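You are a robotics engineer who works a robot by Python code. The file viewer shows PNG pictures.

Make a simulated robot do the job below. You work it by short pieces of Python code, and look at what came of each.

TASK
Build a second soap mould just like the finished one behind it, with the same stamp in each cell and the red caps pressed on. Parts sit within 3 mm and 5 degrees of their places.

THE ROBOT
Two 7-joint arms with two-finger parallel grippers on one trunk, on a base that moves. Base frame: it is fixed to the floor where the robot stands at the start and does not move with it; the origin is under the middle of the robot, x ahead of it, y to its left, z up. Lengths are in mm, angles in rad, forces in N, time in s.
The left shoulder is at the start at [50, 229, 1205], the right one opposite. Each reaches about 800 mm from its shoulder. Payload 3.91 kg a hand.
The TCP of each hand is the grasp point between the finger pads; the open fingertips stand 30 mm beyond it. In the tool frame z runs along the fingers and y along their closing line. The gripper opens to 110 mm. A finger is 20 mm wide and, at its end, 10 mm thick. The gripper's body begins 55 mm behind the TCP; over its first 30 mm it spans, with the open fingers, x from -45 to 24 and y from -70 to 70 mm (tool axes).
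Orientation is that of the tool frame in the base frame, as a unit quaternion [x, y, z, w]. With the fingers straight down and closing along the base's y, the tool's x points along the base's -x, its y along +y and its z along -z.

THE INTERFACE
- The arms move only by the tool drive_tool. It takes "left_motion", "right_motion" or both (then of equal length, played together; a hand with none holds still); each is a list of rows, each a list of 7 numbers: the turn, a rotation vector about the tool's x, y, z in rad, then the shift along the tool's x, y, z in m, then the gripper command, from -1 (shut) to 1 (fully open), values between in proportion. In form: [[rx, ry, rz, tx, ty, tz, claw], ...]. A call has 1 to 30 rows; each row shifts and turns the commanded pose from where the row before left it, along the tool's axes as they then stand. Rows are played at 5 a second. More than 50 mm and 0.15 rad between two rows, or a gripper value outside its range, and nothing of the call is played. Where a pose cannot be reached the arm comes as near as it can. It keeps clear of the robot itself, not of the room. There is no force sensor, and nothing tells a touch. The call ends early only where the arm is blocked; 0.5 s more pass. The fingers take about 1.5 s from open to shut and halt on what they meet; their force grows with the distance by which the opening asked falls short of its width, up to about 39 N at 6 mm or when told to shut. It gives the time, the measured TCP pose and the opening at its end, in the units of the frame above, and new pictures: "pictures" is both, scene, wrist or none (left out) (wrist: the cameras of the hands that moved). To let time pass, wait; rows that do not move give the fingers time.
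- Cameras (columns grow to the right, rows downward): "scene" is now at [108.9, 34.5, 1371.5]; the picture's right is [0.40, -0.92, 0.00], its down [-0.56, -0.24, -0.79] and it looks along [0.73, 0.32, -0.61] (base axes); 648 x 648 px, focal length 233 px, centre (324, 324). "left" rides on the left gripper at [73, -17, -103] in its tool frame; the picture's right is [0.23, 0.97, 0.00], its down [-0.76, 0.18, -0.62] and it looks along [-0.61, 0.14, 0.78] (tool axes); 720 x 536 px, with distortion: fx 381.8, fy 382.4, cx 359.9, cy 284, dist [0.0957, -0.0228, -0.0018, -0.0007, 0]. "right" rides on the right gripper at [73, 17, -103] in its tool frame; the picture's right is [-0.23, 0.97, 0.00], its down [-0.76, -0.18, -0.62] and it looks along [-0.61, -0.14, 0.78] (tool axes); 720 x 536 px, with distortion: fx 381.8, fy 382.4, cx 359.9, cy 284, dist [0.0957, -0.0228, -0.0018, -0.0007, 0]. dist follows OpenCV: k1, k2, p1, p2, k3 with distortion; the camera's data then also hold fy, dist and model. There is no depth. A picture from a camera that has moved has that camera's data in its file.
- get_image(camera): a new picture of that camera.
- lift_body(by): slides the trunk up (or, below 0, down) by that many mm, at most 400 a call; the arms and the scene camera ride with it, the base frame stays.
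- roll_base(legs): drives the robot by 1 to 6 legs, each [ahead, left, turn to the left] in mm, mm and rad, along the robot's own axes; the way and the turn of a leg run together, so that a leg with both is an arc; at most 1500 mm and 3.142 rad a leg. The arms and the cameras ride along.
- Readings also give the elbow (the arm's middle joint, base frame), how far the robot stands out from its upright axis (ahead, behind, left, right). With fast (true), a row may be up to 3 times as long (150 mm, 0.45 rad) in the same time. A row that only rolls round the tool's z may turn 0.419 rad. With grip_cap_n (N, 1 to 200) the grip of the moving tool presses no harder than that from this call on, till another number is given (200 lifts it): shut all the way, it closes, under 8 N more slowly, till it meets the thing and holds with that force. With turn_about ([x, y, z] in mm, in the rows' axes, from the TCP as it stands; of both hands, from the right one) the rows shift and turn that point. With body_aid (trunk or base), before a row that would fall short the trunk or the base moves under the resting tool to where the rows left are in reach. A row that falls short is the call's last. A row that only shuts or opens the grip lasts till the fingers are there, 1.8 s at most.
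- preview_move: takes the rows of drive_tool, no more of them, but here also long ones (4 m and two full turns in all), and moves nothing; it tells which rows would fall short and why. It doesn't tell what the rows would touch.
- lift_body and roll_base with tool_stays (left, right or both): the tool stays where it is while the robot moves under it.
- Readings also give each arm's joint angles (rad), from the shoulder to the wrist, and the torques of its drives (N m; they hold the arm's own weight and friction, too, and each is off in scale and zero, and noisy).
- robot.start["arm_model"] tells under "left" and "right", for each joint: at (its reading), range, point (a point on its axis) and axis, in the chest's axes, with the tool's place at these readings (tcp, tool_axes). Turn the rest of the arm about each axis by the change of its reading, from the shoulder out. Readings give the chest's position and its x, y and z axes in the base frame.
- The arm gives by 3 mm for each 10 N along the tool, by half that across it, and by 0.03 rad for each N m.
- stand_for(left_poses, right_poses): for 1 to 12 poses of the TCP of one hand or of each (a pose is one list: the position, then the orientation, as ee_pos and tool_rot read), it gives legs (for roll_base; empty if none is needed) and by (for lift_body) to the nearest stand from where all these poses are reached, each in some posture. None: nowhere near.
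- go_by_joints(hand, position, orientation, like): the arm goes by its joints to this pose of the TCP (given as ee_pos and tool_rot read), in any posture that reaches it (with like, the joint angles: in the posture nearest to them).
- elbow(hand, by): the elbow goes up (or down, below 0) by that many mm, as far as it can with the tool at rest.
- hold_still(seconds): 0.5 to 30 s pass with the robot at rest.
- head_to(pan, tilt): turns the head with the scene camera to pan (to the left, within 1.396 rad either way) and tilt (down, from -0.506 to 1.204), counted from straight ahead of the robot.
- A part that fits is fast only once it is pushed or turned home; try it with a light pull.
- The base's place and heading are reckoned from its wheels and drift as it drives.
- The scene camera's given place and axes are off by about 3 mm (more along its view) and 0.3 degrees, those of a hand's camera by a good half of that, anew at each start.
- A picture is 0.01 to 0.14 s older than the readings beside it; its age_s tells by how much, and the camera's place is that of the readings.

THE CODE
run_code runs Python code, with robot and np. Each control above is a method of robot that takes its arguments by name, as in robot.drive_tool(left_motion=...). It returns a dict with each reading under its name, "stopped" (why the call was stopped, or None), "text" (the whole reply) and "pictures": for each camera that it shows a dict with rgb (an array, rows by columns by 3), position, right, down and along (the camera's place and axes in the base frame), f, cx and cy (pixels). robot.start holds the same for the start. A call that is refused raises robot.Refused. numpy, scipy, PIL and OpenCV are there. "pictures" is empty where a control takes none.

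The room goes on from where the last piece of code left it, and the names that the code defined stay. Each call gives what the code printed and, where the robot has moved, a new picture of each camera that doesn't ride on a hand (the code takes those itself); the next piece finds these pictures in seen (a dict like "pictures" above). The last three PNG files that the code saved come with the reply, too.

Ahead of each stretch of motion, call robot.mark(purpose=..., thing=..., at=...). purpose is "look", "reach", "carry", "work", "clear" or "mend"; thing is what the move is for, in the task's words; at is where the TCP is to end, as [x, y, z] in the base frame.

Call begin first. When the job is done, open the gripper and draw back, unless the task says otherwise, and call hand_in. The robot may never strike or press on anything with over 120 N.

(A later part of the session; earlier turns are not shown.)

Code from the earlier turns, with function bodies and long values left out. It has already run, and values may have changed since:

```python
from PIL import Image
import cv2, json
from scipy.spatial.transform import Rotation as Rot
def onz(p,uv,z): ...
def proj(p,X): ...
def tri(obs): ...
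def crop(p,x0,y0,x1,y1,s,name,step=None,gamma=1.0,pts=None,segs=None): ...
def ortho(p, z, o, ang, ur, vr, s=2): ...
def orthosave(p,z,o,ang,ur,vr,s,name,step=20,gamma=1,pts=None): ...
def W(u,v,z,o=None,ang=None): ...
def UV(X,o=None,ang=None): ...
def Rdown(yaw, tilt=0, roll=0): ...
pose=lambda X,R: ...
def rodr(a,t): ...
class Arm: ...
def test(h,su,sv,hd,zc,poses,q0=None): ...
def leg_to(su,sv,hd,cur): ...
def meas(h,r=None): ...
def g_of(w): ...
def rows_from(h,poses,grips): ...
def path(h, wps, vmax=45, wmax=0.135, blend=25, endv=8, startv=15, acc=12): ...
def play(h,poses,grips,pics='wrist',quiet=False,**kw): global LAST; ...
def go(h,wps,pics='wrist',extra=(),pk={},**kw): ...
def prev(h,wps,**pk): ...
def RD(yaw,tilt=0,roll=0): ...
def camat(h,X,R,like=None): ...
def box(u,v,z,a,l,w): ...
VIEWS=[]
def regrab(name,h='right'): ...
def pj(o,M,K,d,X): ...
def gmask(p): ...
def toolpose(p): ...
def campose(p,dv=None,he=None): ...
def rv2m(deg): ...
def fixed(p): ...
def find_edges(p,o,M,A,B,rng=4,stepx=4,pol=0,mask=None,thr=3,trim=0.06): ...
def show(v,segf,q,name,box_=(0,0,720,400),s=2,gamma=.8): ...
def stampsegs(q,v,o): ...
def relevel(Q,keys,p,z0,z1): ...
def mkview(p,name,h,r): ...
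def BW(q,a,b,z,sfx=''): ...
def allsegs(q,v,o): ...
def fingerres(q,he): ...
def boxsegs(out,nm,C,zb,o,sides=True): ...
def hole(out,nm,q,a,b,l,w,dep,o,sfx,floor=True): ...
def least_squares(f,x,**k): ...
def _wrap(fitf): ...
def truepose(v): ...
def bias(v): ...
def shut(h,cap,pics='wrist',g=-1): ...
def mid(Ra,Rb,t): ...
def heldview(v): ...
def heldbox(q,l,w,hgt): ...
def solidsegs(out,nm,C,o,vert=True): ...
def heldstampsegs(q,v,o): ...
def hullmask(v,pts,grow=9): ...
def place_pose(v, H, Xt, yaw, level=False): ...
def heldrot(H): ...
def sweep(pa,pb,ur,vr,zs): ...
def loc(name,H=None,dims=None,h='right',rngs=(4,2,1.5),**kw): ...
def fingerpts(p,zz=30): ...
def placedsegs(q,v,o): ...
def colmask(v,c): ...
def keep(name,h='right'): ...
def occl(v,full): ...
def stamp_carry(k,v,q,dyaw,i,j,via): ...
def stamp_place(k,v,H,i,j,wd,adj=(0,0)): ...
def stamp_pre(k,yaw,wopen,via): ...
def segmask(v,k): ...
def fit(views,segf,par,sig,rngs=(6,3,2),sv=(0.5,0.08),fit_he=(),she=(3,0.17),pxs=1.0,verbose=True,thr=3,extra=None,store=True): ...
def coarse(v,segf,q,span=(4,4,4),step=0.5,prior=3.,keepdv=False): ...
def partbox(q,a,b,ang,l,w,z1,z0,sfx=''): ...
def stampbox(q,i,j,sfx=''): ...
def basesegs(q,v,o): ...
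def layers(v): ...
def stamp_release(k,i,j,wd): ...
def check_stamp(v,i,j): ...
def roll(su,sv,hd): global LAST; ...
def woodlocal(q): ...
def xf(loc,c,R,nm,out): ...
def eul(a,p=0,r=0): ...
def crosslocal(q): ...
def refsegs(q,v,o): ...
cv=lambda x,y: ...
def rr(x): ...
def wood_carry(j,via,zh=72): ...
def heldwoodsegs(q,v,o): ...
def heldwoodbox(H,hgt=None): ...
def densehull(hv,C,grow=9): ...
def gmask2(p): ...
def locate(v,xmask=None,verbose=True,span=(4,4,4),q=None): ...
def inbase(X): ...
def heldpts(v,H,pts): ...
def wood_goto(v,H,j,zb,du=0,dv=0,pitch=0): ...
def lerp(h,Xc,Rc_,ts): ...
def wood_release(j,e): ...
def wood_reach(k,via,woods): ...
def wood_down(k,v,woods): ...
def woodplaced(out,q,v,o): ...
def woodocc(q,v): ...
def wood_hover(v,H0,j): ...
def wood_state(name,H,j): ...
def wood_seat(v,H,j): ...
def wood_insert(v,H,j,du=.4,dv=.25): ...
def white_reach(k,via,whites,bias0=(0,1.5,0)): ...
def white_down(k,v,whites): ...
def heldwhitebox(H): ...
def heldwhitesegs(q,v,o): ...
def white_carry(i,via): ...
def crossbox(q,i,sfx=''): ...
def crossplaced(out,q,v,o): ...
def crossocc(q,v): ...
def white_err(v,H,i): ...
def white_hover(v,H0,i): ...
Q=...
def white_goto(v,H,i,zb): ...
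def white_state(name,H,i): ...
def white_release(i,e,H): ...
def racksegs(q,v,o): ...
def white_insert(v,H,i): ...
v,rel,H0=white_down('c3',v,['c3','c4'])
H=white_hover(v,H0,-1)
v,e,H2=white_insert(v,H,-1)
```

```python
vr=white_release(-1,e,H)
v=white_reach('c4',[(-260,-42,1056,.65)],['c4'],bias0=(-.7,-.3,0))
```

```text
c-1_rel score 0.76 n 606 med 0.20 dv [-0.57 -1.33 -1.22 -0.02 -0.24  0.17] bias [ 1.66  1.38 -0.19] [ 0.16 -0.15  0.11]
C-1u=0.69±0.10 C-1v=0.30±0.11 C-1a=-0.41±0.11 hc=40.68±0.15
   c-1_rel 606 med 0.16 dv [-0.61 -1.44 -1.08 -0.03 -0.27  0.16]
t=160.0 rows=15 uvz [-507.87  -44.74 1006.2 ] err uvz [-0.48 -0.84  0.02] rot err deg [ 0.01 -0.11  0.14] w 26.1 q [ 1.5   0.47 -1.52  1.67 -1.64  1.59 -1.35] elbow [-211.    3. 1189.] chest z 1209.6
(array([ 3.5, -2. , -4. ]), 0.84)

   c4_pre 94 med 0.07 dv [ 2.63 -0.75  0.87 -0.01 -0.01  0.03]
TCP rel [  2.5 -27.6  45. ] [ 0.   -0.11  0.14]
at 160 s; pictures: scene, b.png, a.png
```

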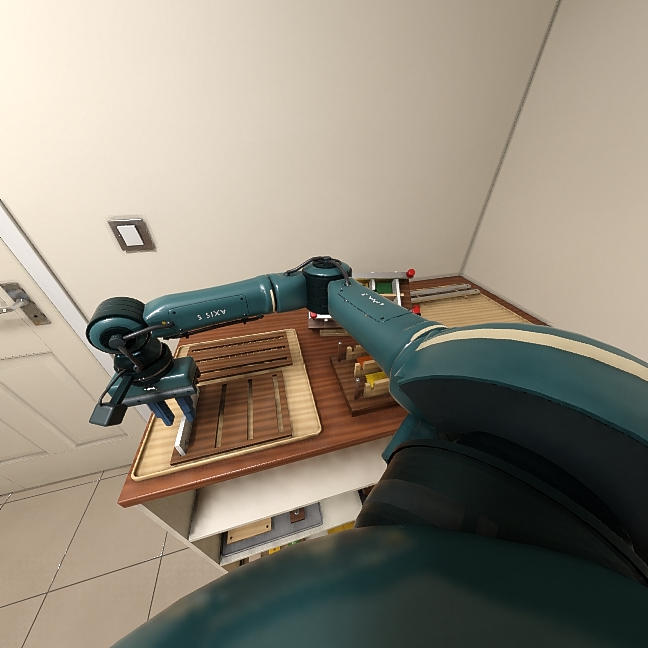

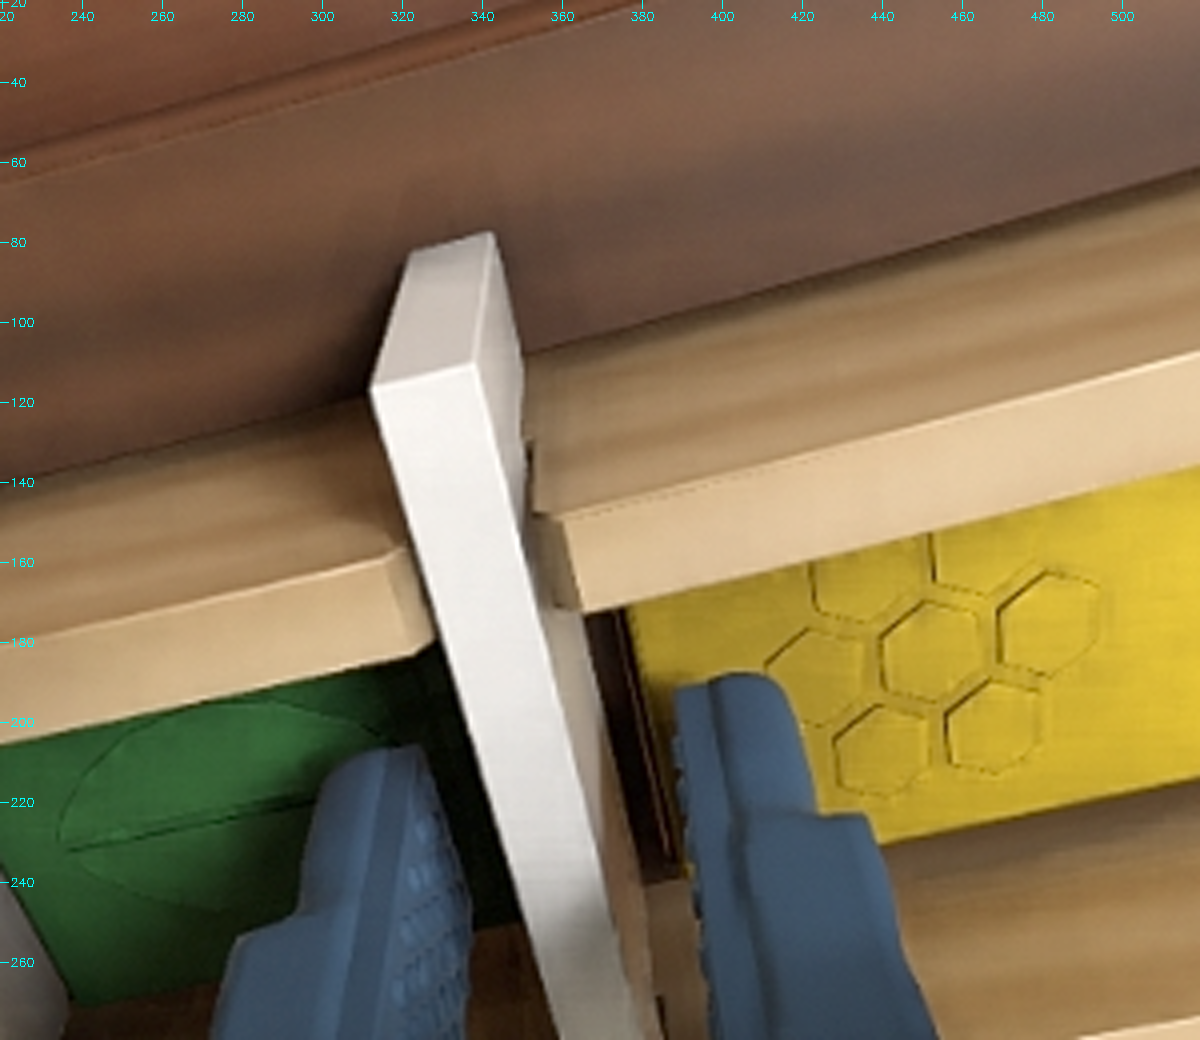

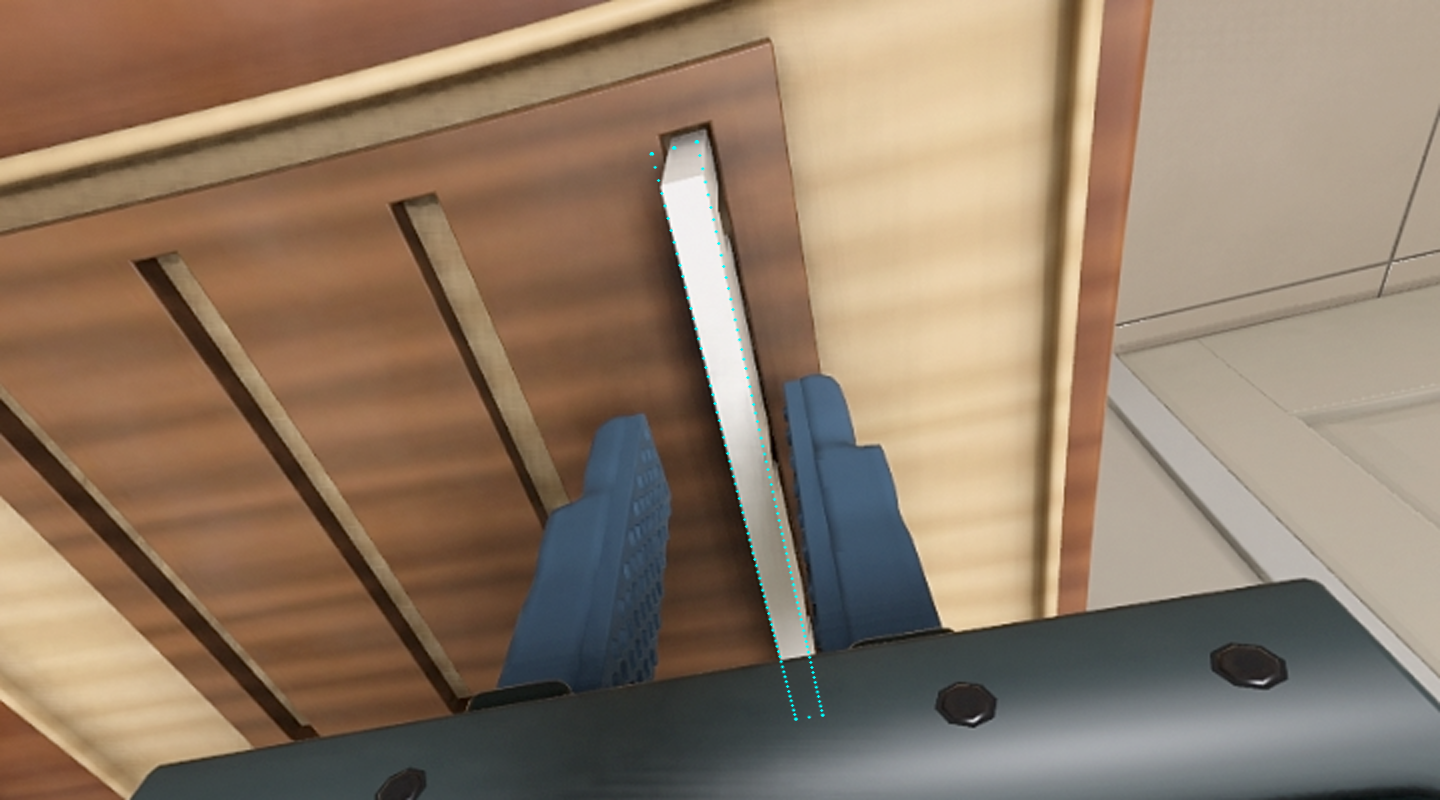

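```python
va=[x for x in VIEWS if x['name']=='c3_pre'][0]; vb=[x for x in VIEWS if x['name']=='c3_at'][0]
crop(v,300,0,420,120,8,'a.png'); crop(va,290,0,560,120,5,'b.png')
print(v['mask'].shape, v.keys())
```

```text
(536, 720) dict_keys(['position', 'right', 'down', 'along', 'f', 'cx', 'cy', 'fy', 'dist', 'model', 'age_s', 'rgb', 'name', 'h', 'cmd', 'meas', 'w', 'q', 'first', 'whites', 'sv', 'dv', 'tp', 'mask', 'fl', 'obs', 'res'])
at 160 s; pictures: a.png, b.png
```

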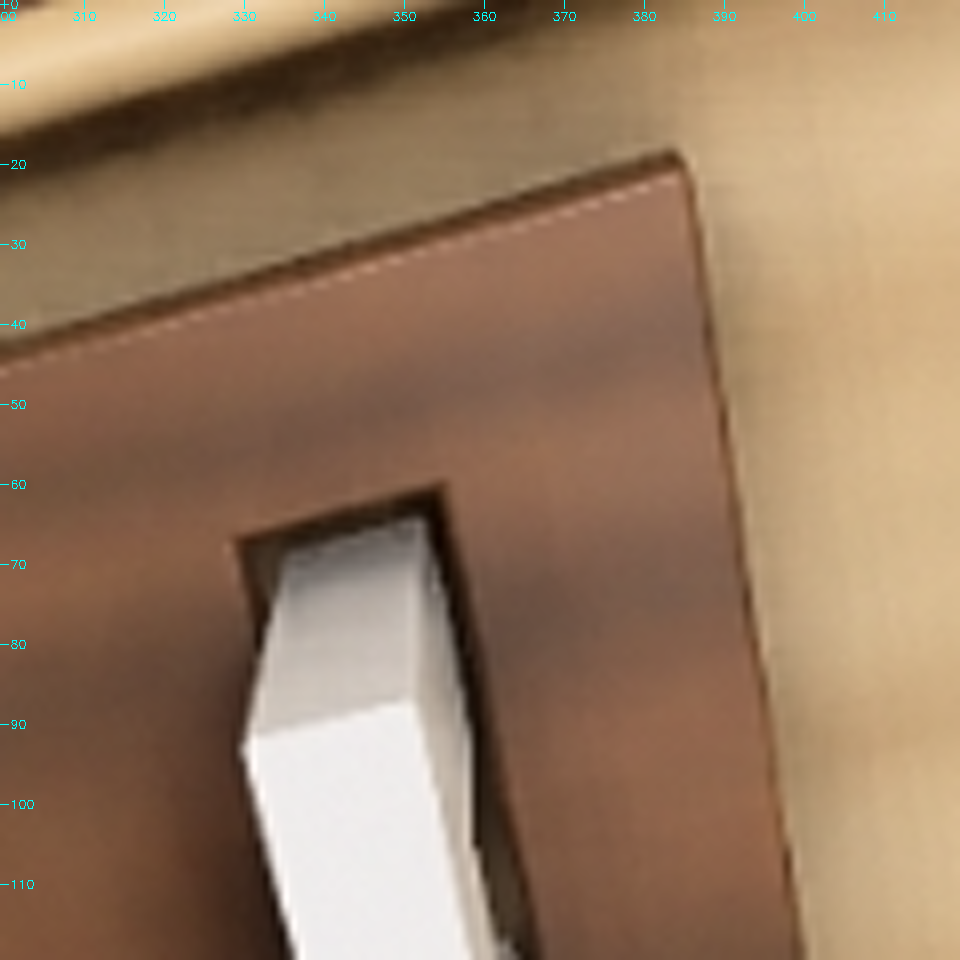

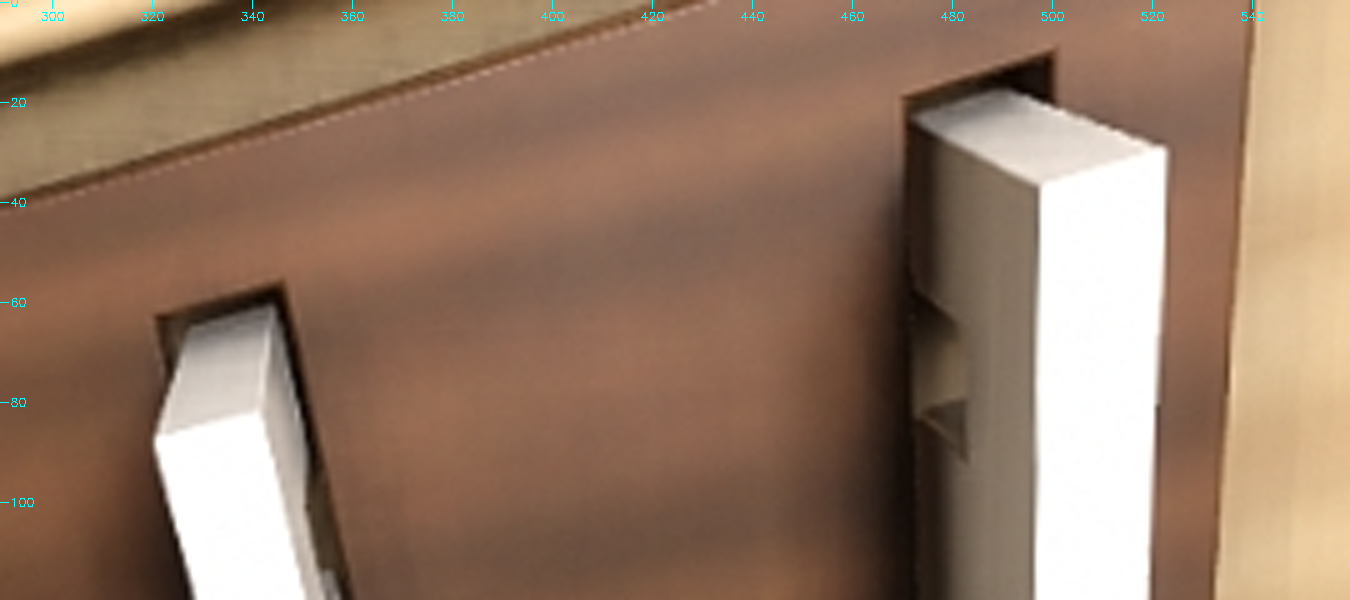

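```python
_racksegs0=racksegs
def rack2(q,v,o):
    out=_racksegs0(q,v,o);loc={}
    for j in range(4):
        c=-60*j*q['rp'];w=q['rw']/2
        loc['n%d'%j]=(np.array([c-w,0,0.]),np.array([c+w,0,0.]),0)
        loc['r%d'%j]=(np.array([c+w,0,0.]),np.array([c+w,25 if j>=2 else 120,0.]),0)
        if j<2: loc['l%d'%j]=(np.array([c-w,120,0.]),np.array([c-w,0,0.]),0)
    loc['left']=(np.array([q['rl'],q['rn'],0.]),np.array([q['rl'],120,0.]),0)
    xf(loc,np.array([q['ru'],q['rv'],q['rz']]),eul(q['ra']),'rk',out)
    return out
fa=fixed(va);fb=fixed(vb)
crop(vb,280,0,640,200,4,'b.png')
for z in(930,932,934,936,938):
    print(z,UV(onz(fa,[[321,63]],z)),UV(onz(fa,[[346.5,56]],z)),UV(onz(fa,[[470,19]],z)),UV(onz(fa,[[500.5,9.5]],z)),UV(onz(fa,[[535,80]],z)),UV(onz(fa,[[60,128.5]],z)),UV(onz(fa,[[187,99.5]],z)))
```

```text
930 [-442.82  -92.13  930.  ] [-453.57  -92.13  930.  ] [-502.39  -92.38  930.  ] [-513.54  -92.42  930.  ] [-527.78  -65.16  930.  ] [-323.66  -91.34  930.  ] [-383.02  -91.32  930.  ]
932 [-443.05  -92.41  932.  ] [-453.68  -92.4   932.  ] [-501.97  -92.65  932.  ] [-513.    -92.69  932.  ] [-527.08  -65.73  932.  ] [-325.21  -91.62  932.  ] [-383.91  -91.61  932.  ]
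934 [-443.28  -92.68  934.  ] [-453.8   -92.67  934.  ] [-501.55  -92.92  934.  ] [-512.45  -92.96  934.  ] [-526.38  -66.3   934.  ] [-326.75  -91.9   934.  ] [-384.8   -91.89  934.  ]
936 [-443.52  -92.95  936.  ] [-453.91  -92.94  936.  ] [-501.13  -93.19  936.  ] [-511.91  -93.23  936.  ] [-525.68  -66.87  936.  ] [-328.29  -92.18  936.  ] [-385.69  -92.17  936.  ]
938 [-443.75  -93.22  938.  ] [-454.03  -93.22  938.  ] [-500.71  -93.46  938.  ] [-511.37  -93.5   938.  ] [-524.98  -67.44  938.  ] [-329.84  -92.46  938.  ] [-386.58  -92.45  938.  ]
at 160 s; pictures: b.png
```

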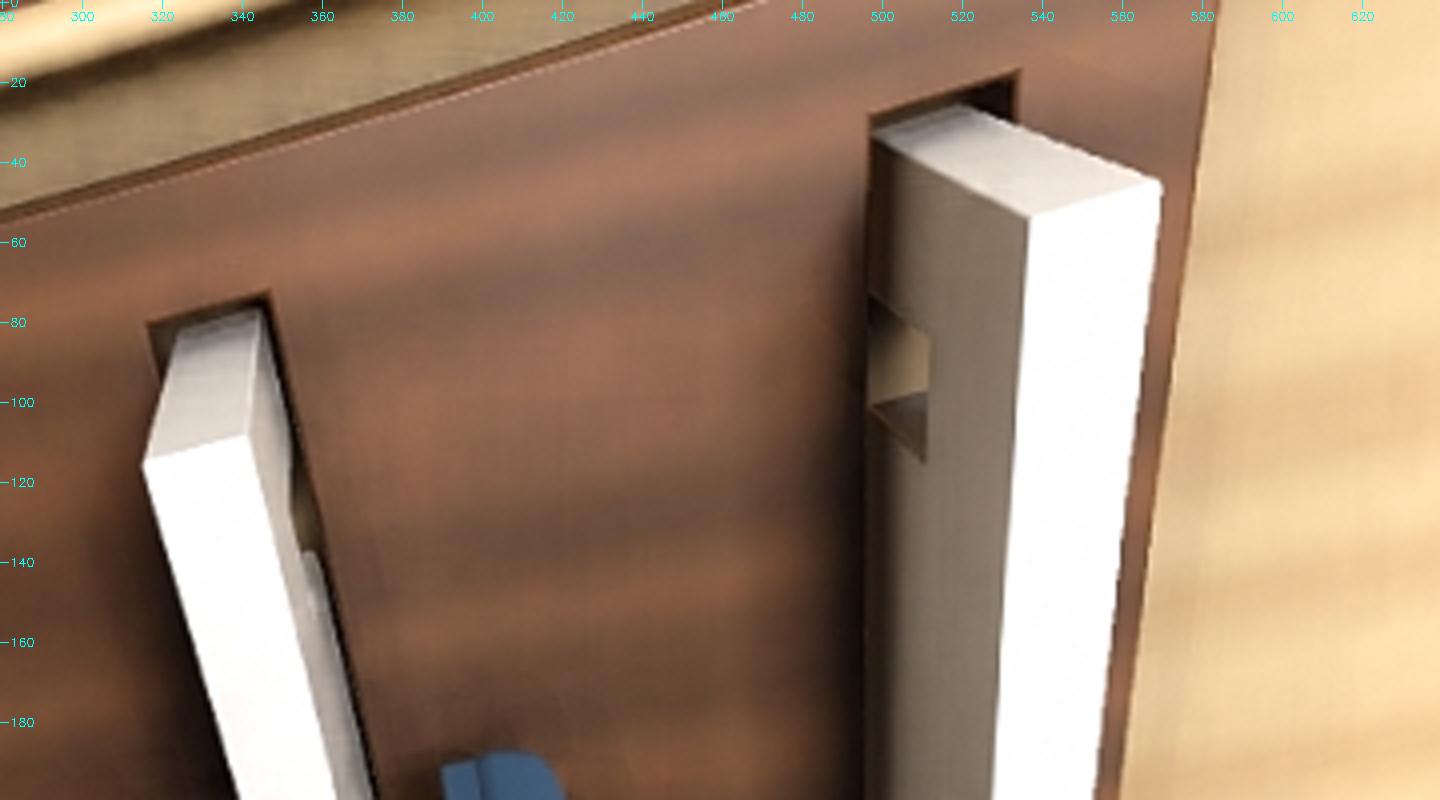

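```python
Q.update(ru=-328.6,rv=-91.3,rz=930,ra=0.3,rp=1.0,rw=11,rl=-199.5,rn=-10)
q=fit([va,vb],rack2,Q,{'ru':2,'rv':2,'rz':2,'ra':.3,'rw':1,'rl':2},rngs=(3,2,1.5));Q.update(q)
show(va,rack2,Q,'b.png')
print(coarse(v,rack2,Q,span=(5,6,3)));fit([v],rack2,Q,{},rngs=(2.5,1.5))
X,R=truepose(v);k='c4';print('TCP rel',UV(X)-[Q[k+'u'],Q[k+'v'],Q['cz']],np.degrees((R*RD(Q[k+'a']).inv()).as_rotvec()));show(v,rack2,Q,'a.png')
```

```text
ru=-327.80±0.07 rv=-91.72±0.12 rz=929.65±0.20 ra=0.19±0.05 rw=10.61±0.06 rl=-199.99±0.12
   c3_pre 530 med 0.09 dv [-1.48 -1.67 -0.26 -0.07 -0.07  0.03]
   c3_at 515 med 0.08 dv [-2.15 -1.06 -1.44 -0.03 -0.09  0.08]
(array([-1.5, -2.5, -1. ]), 0.81)

   c4_pre 379 med 0.08 dv [-2.01 -1.55 -0.29 -0.06 -0.06  0.03]
TCP rel [  2.56 -32.32  43.84] [-0.05 -0.15  0.14]
at 160 s; pictures: b.png, a.png
```

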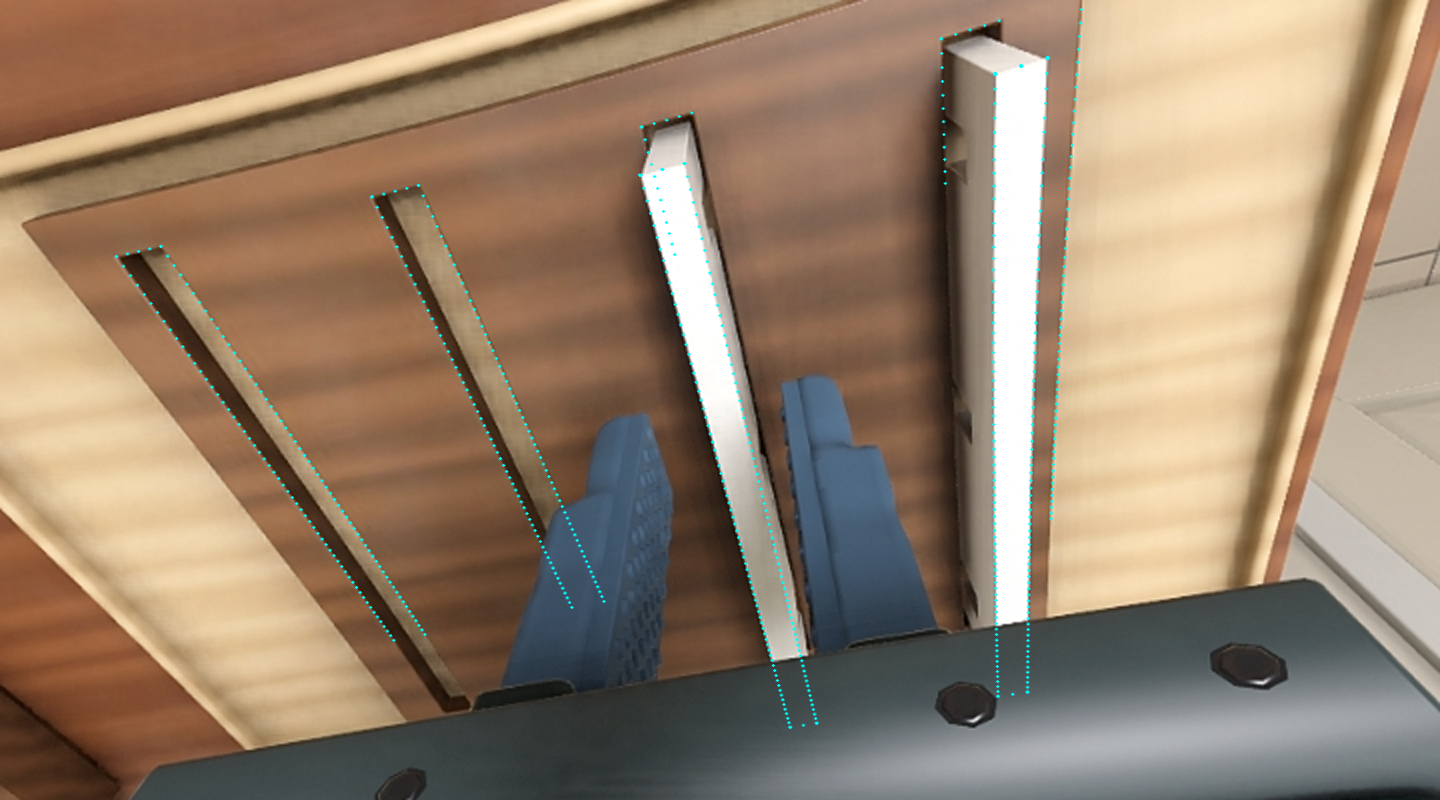

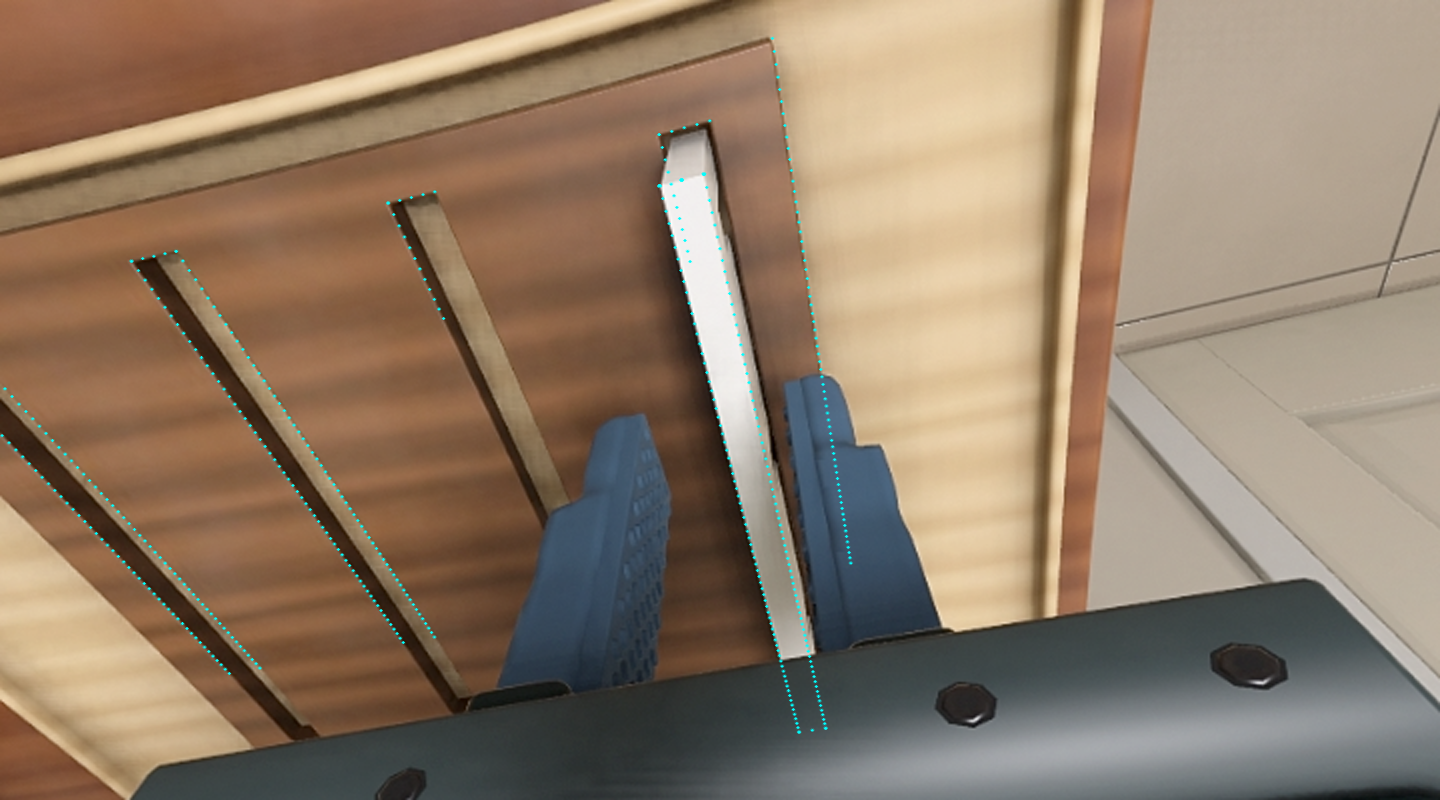

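```python
racksegs=rack2
v,rel,H0=white_down('c4',v,['c4']); assert abs(rel[0])<1.9 and abs(rel[1]+30)<4
BIAS=(W(1.0,.4,0)-W(0,0,0),Rot.identity()); v=white_carry(-3,[(-320,-40,1070)]); H=white_hover(v,H0,-3)
```

```text
c4_at 346 med 0.12 dv [-2.   -1.54  0.61 -0.   -0.01  0.03]
TCP rel [ -0.69 -29.9   10.79] [ 0.01 -0.11  0.17]
t=161.7 rows=1 uvz [-509.8   -40.99  973.6 ] err uvz [0.45 0.59 0.76] rot err deg [ 0.06 -0.03  0.06] w 7.2 q [ 1.45  0.46 -1.55  1.64 -1.68  1.54 -1.36] elbow [-213.    2. 1174.] chest z 1209.6
t=165.3 rows=16 uvz [-123.93  -31.4  1038.3 ] err uvz [ 1.56  0.48 -0.1 ] rot err deg [ 0.1   0.12 -0.2 ] w 7.2 q [ 1.47  1.84 -1.4   2.35 -1.5   1.6  -2.03] elbow [ 137. -179. 1217.] chest z 1207.5
hu=0.17±0.17 hv=30.03±0.13 hz=-11.09±0.47 ha=-0.04±0.14 hp=0.01±0.15
   held 55 med 0.21 dv [-0. -0.  0. -0.  0.  0.]
c-3_hov score 0.76 n 464 med 0.22 dv [-1.04 -0.86  0.2   0.02 -0.08  0.21] bias [1.94 0.04 0.62] [0.06 0.12 0.04]
bottom near/mid/far [[1.02, -0.42, 46.58], [1.02, -0.42, 46.47], [1.02, -0.42, 46.37]]
at 165 s; pictures: scene, b.png, a.png
```

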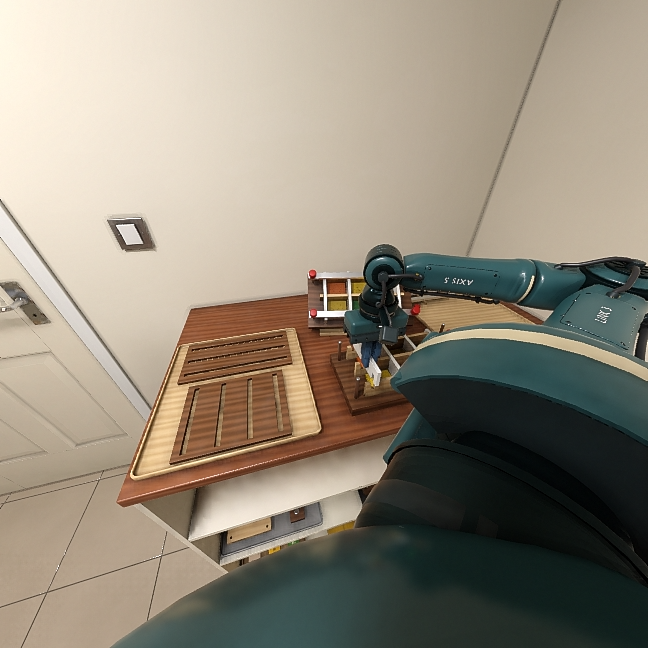

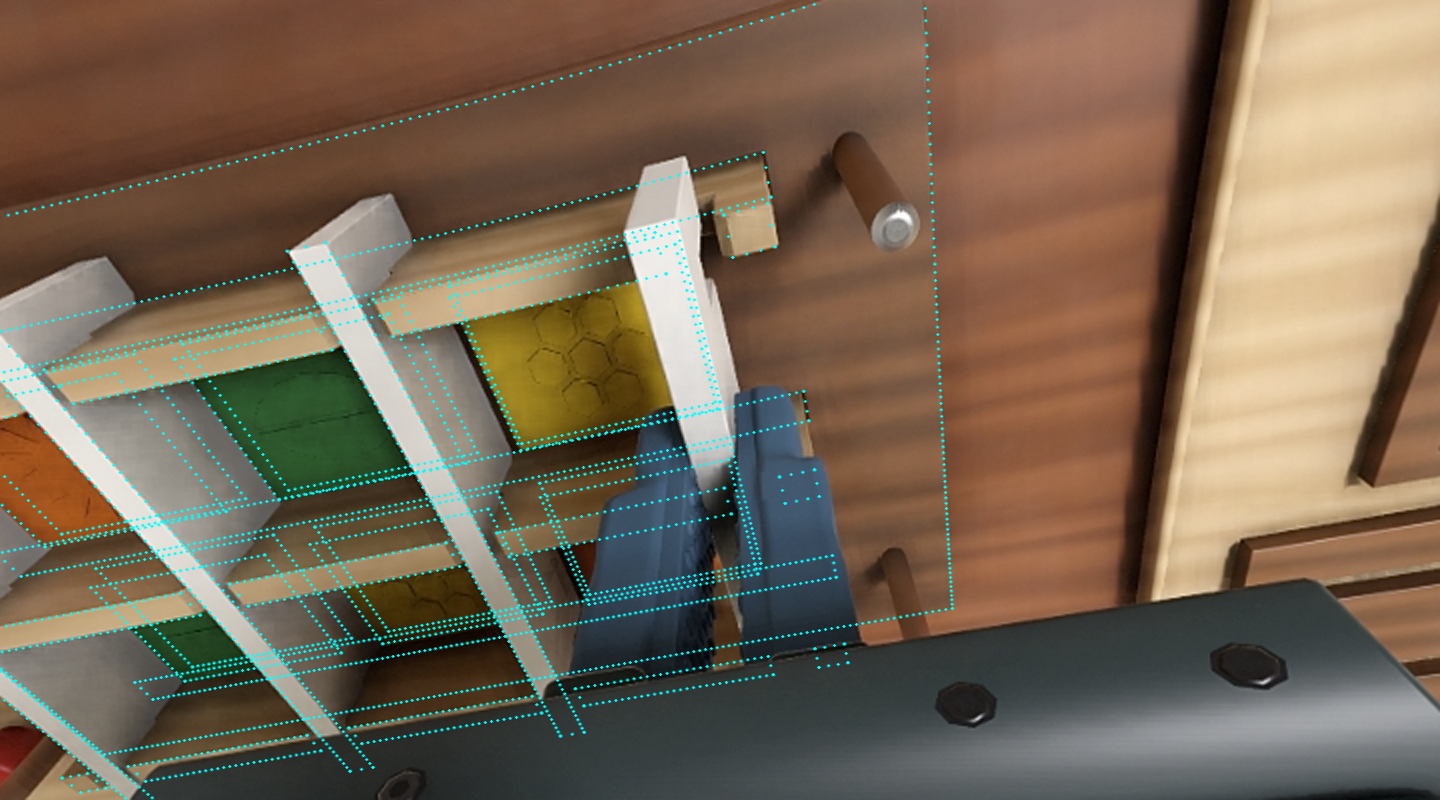

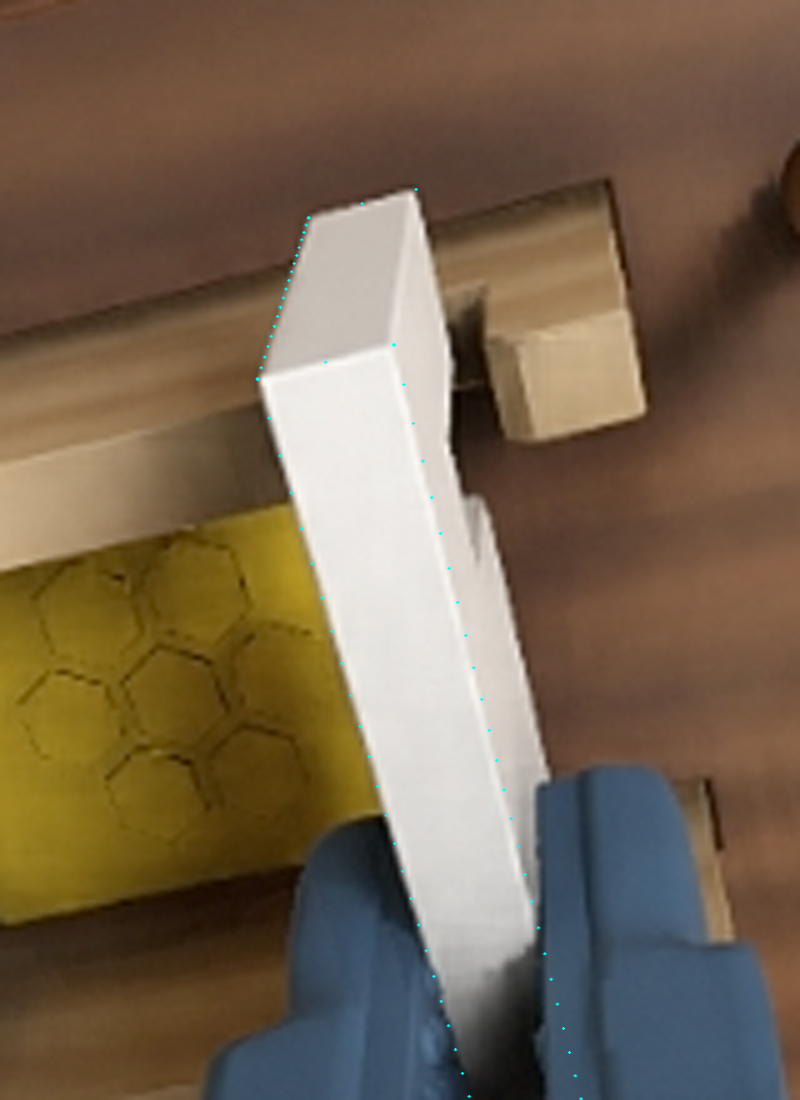

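```python
v,e,H2=white_insert(v,H,-3)
```

```text
aim -0.0 0.33 corr [ -1.08   0.66 -21.53] [-0.06 -0.11  0.  ]
c-3_a score 0.72 n 385 med 0.17 dv [-1.1  -0.89 -0.52  0.09 -0.09  0.22] bias [1.47 0.36 0.2 ] [0.27 0.19 0.03]
bottom near/mid/far [[-0.66, 0.62, 24.6], [-0.65, 0.62, 24.56], [-0.65, 0.62, 24.52]]
slip [ 0.09  0.06 -0.23 -0.01  0.1 ] tq [2.54, -0.11, 5.2, 0.4, 0.02, 0.31, -0.05]
aim -0.0 0.33 corr [  0.47  -0.32 -24.38] [-0.21 -0.07  0.01]
c-3_b score 0.68 n 296 med 0.19 dv [-1.45 -1.83 -0.37  0.14 -0.28  0.22] bias [1.24 0.15 1.47] [ 0.46 -0.23  0.06]
bottom near/mid/far [[-0.33, 0.51, 1.24], [-0.35, 0.51, 1.71], [-0.38, 0.5, 2.17]]
slip [ 0.09  0.06 -0.2  -0.    0.16] tq [0.98, -1.29, 4.7, 1.31, 0.17, 0.33, 0.04]
at 168 s; pictures: scene, a.png
```

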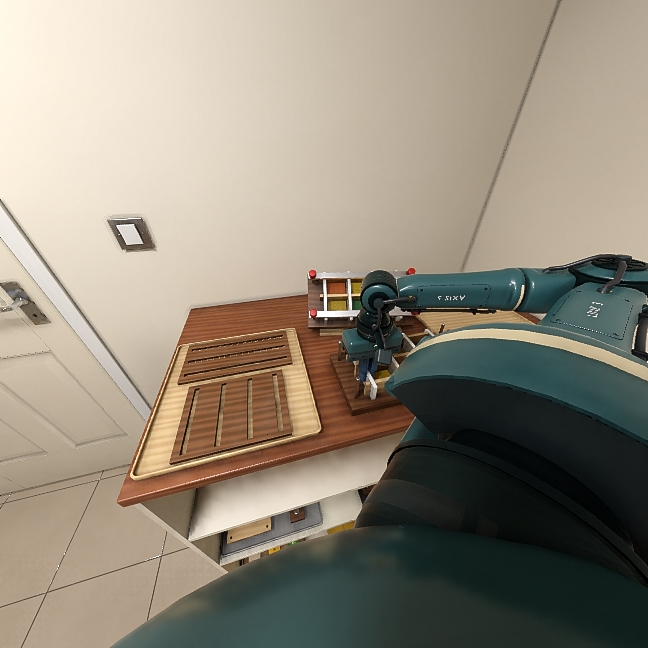

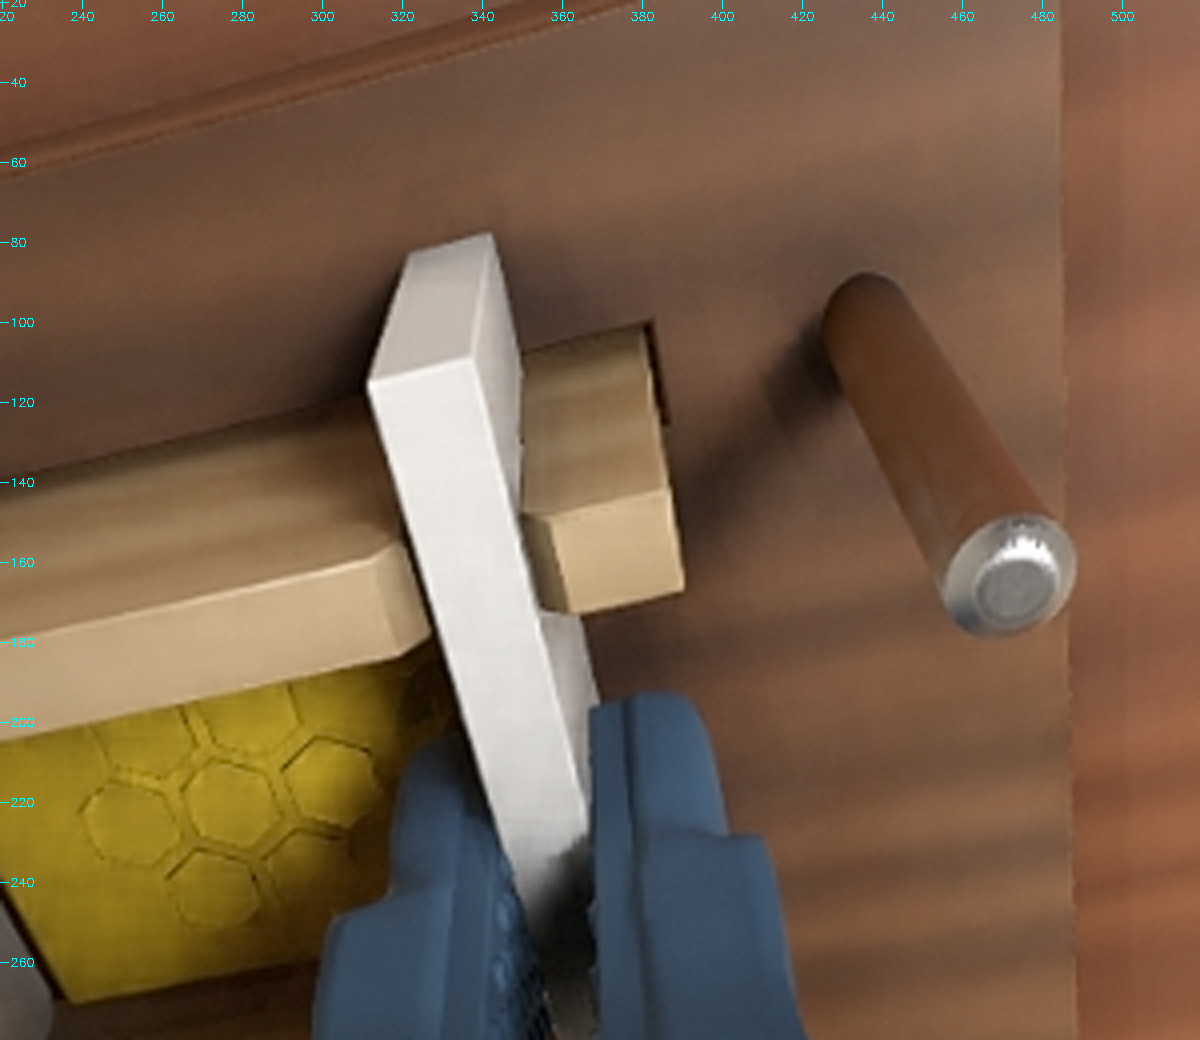

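```python
vr=white_release(-3,e,H)
print([x['name'] for x in VIEWS])
VV={x['name']:x for x in VIEWS}
for n,fn in (('tray1','a.png'),('ref','c.png')):
    p=VV[n] if n in VV else None
    if p is not None: 
        Image.fromarray(cv2.resize(p['rgb'],None,fx=2,fy=2,interpolation=cv2.INTER_CUBIC)).save(fn); print(n,UV(p['position']),p.get('h'))
```

```text
c-3_rel score 0.74 n 387 med 0.24 dv [-1.09 -1.62 -0.53  0.15 -0.24  0.16] bias [2.05 0.37 0.27] [ 0.42 -0.05  0.02]
C-3u=-0.24±0.11 C-3v=0.45±0.11 C-3a=-0.06±0.11 hc=39.90±0.16
   c-3_rel 386 med 0.20 dv [-0.97 -1.61 -0.86  0.22 -0.27  0.18]
['ref', 'tray1', 'yA_pre', 'yA_at', 'yA_hov', 'yA_in', 'yA_in2', 'yA_in3', 'yA_rel', 'gA_pre', 'gA_hov', 'gA_in', 'gA_rel', 'oA_pre', 'oA_hov', 'oA_in', 'oA_rel', 'oB_pre', 'oB_hov', 'oB_in', 'oB_rel', 'gB_pre', 'gB_hov', 'gB_in', 'gB_rel', 'yB_pre', 'yB_hov', 'yB_in', 'yB_rel', 'allstamps', 'racks', 'racks2', 'w1_at', 'w1_hov', 'w1_h2', 'w1_h3', 'w1_h4', 'w1_h5', 'w1_rel', 'w2_pre', 'w2_at', 'w0_hov', 'w0_a', 'w0_b', 'w0_c', 'w0_d', 'w0_e', 'w0_seat', 'w0_rel', 'w3_pre', 'w3_at', 'w-1_hov', 'w-1_a', 'w-1_c', 'w-1_e', 'w-1_seat', 'w-1_rel', 'c1_pre', 'c1_at', 'c3_hov', 'c3_a', 'c3_b', 'c3_rel', 'c2_pre', 'c2_at', 'c1_hov', 'c1_a', 'c1_b', 'c1_rel', 'c3_pre', 'c3_at', 'c-1_hov', 'c-1_a', 'c-1_b', 'c-1_rel', 'c4_pre', 'c4_at', 'c-3_hov', 'c-3_a', 'c-3_b', 'c-3_rel']
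tray1 [ 329.26   21.6  1193.7 ] right
ref [ -45.07   34.77 1241.5 ] right
at 168 s; pictures: scene, b.png, a.png, c.png
```

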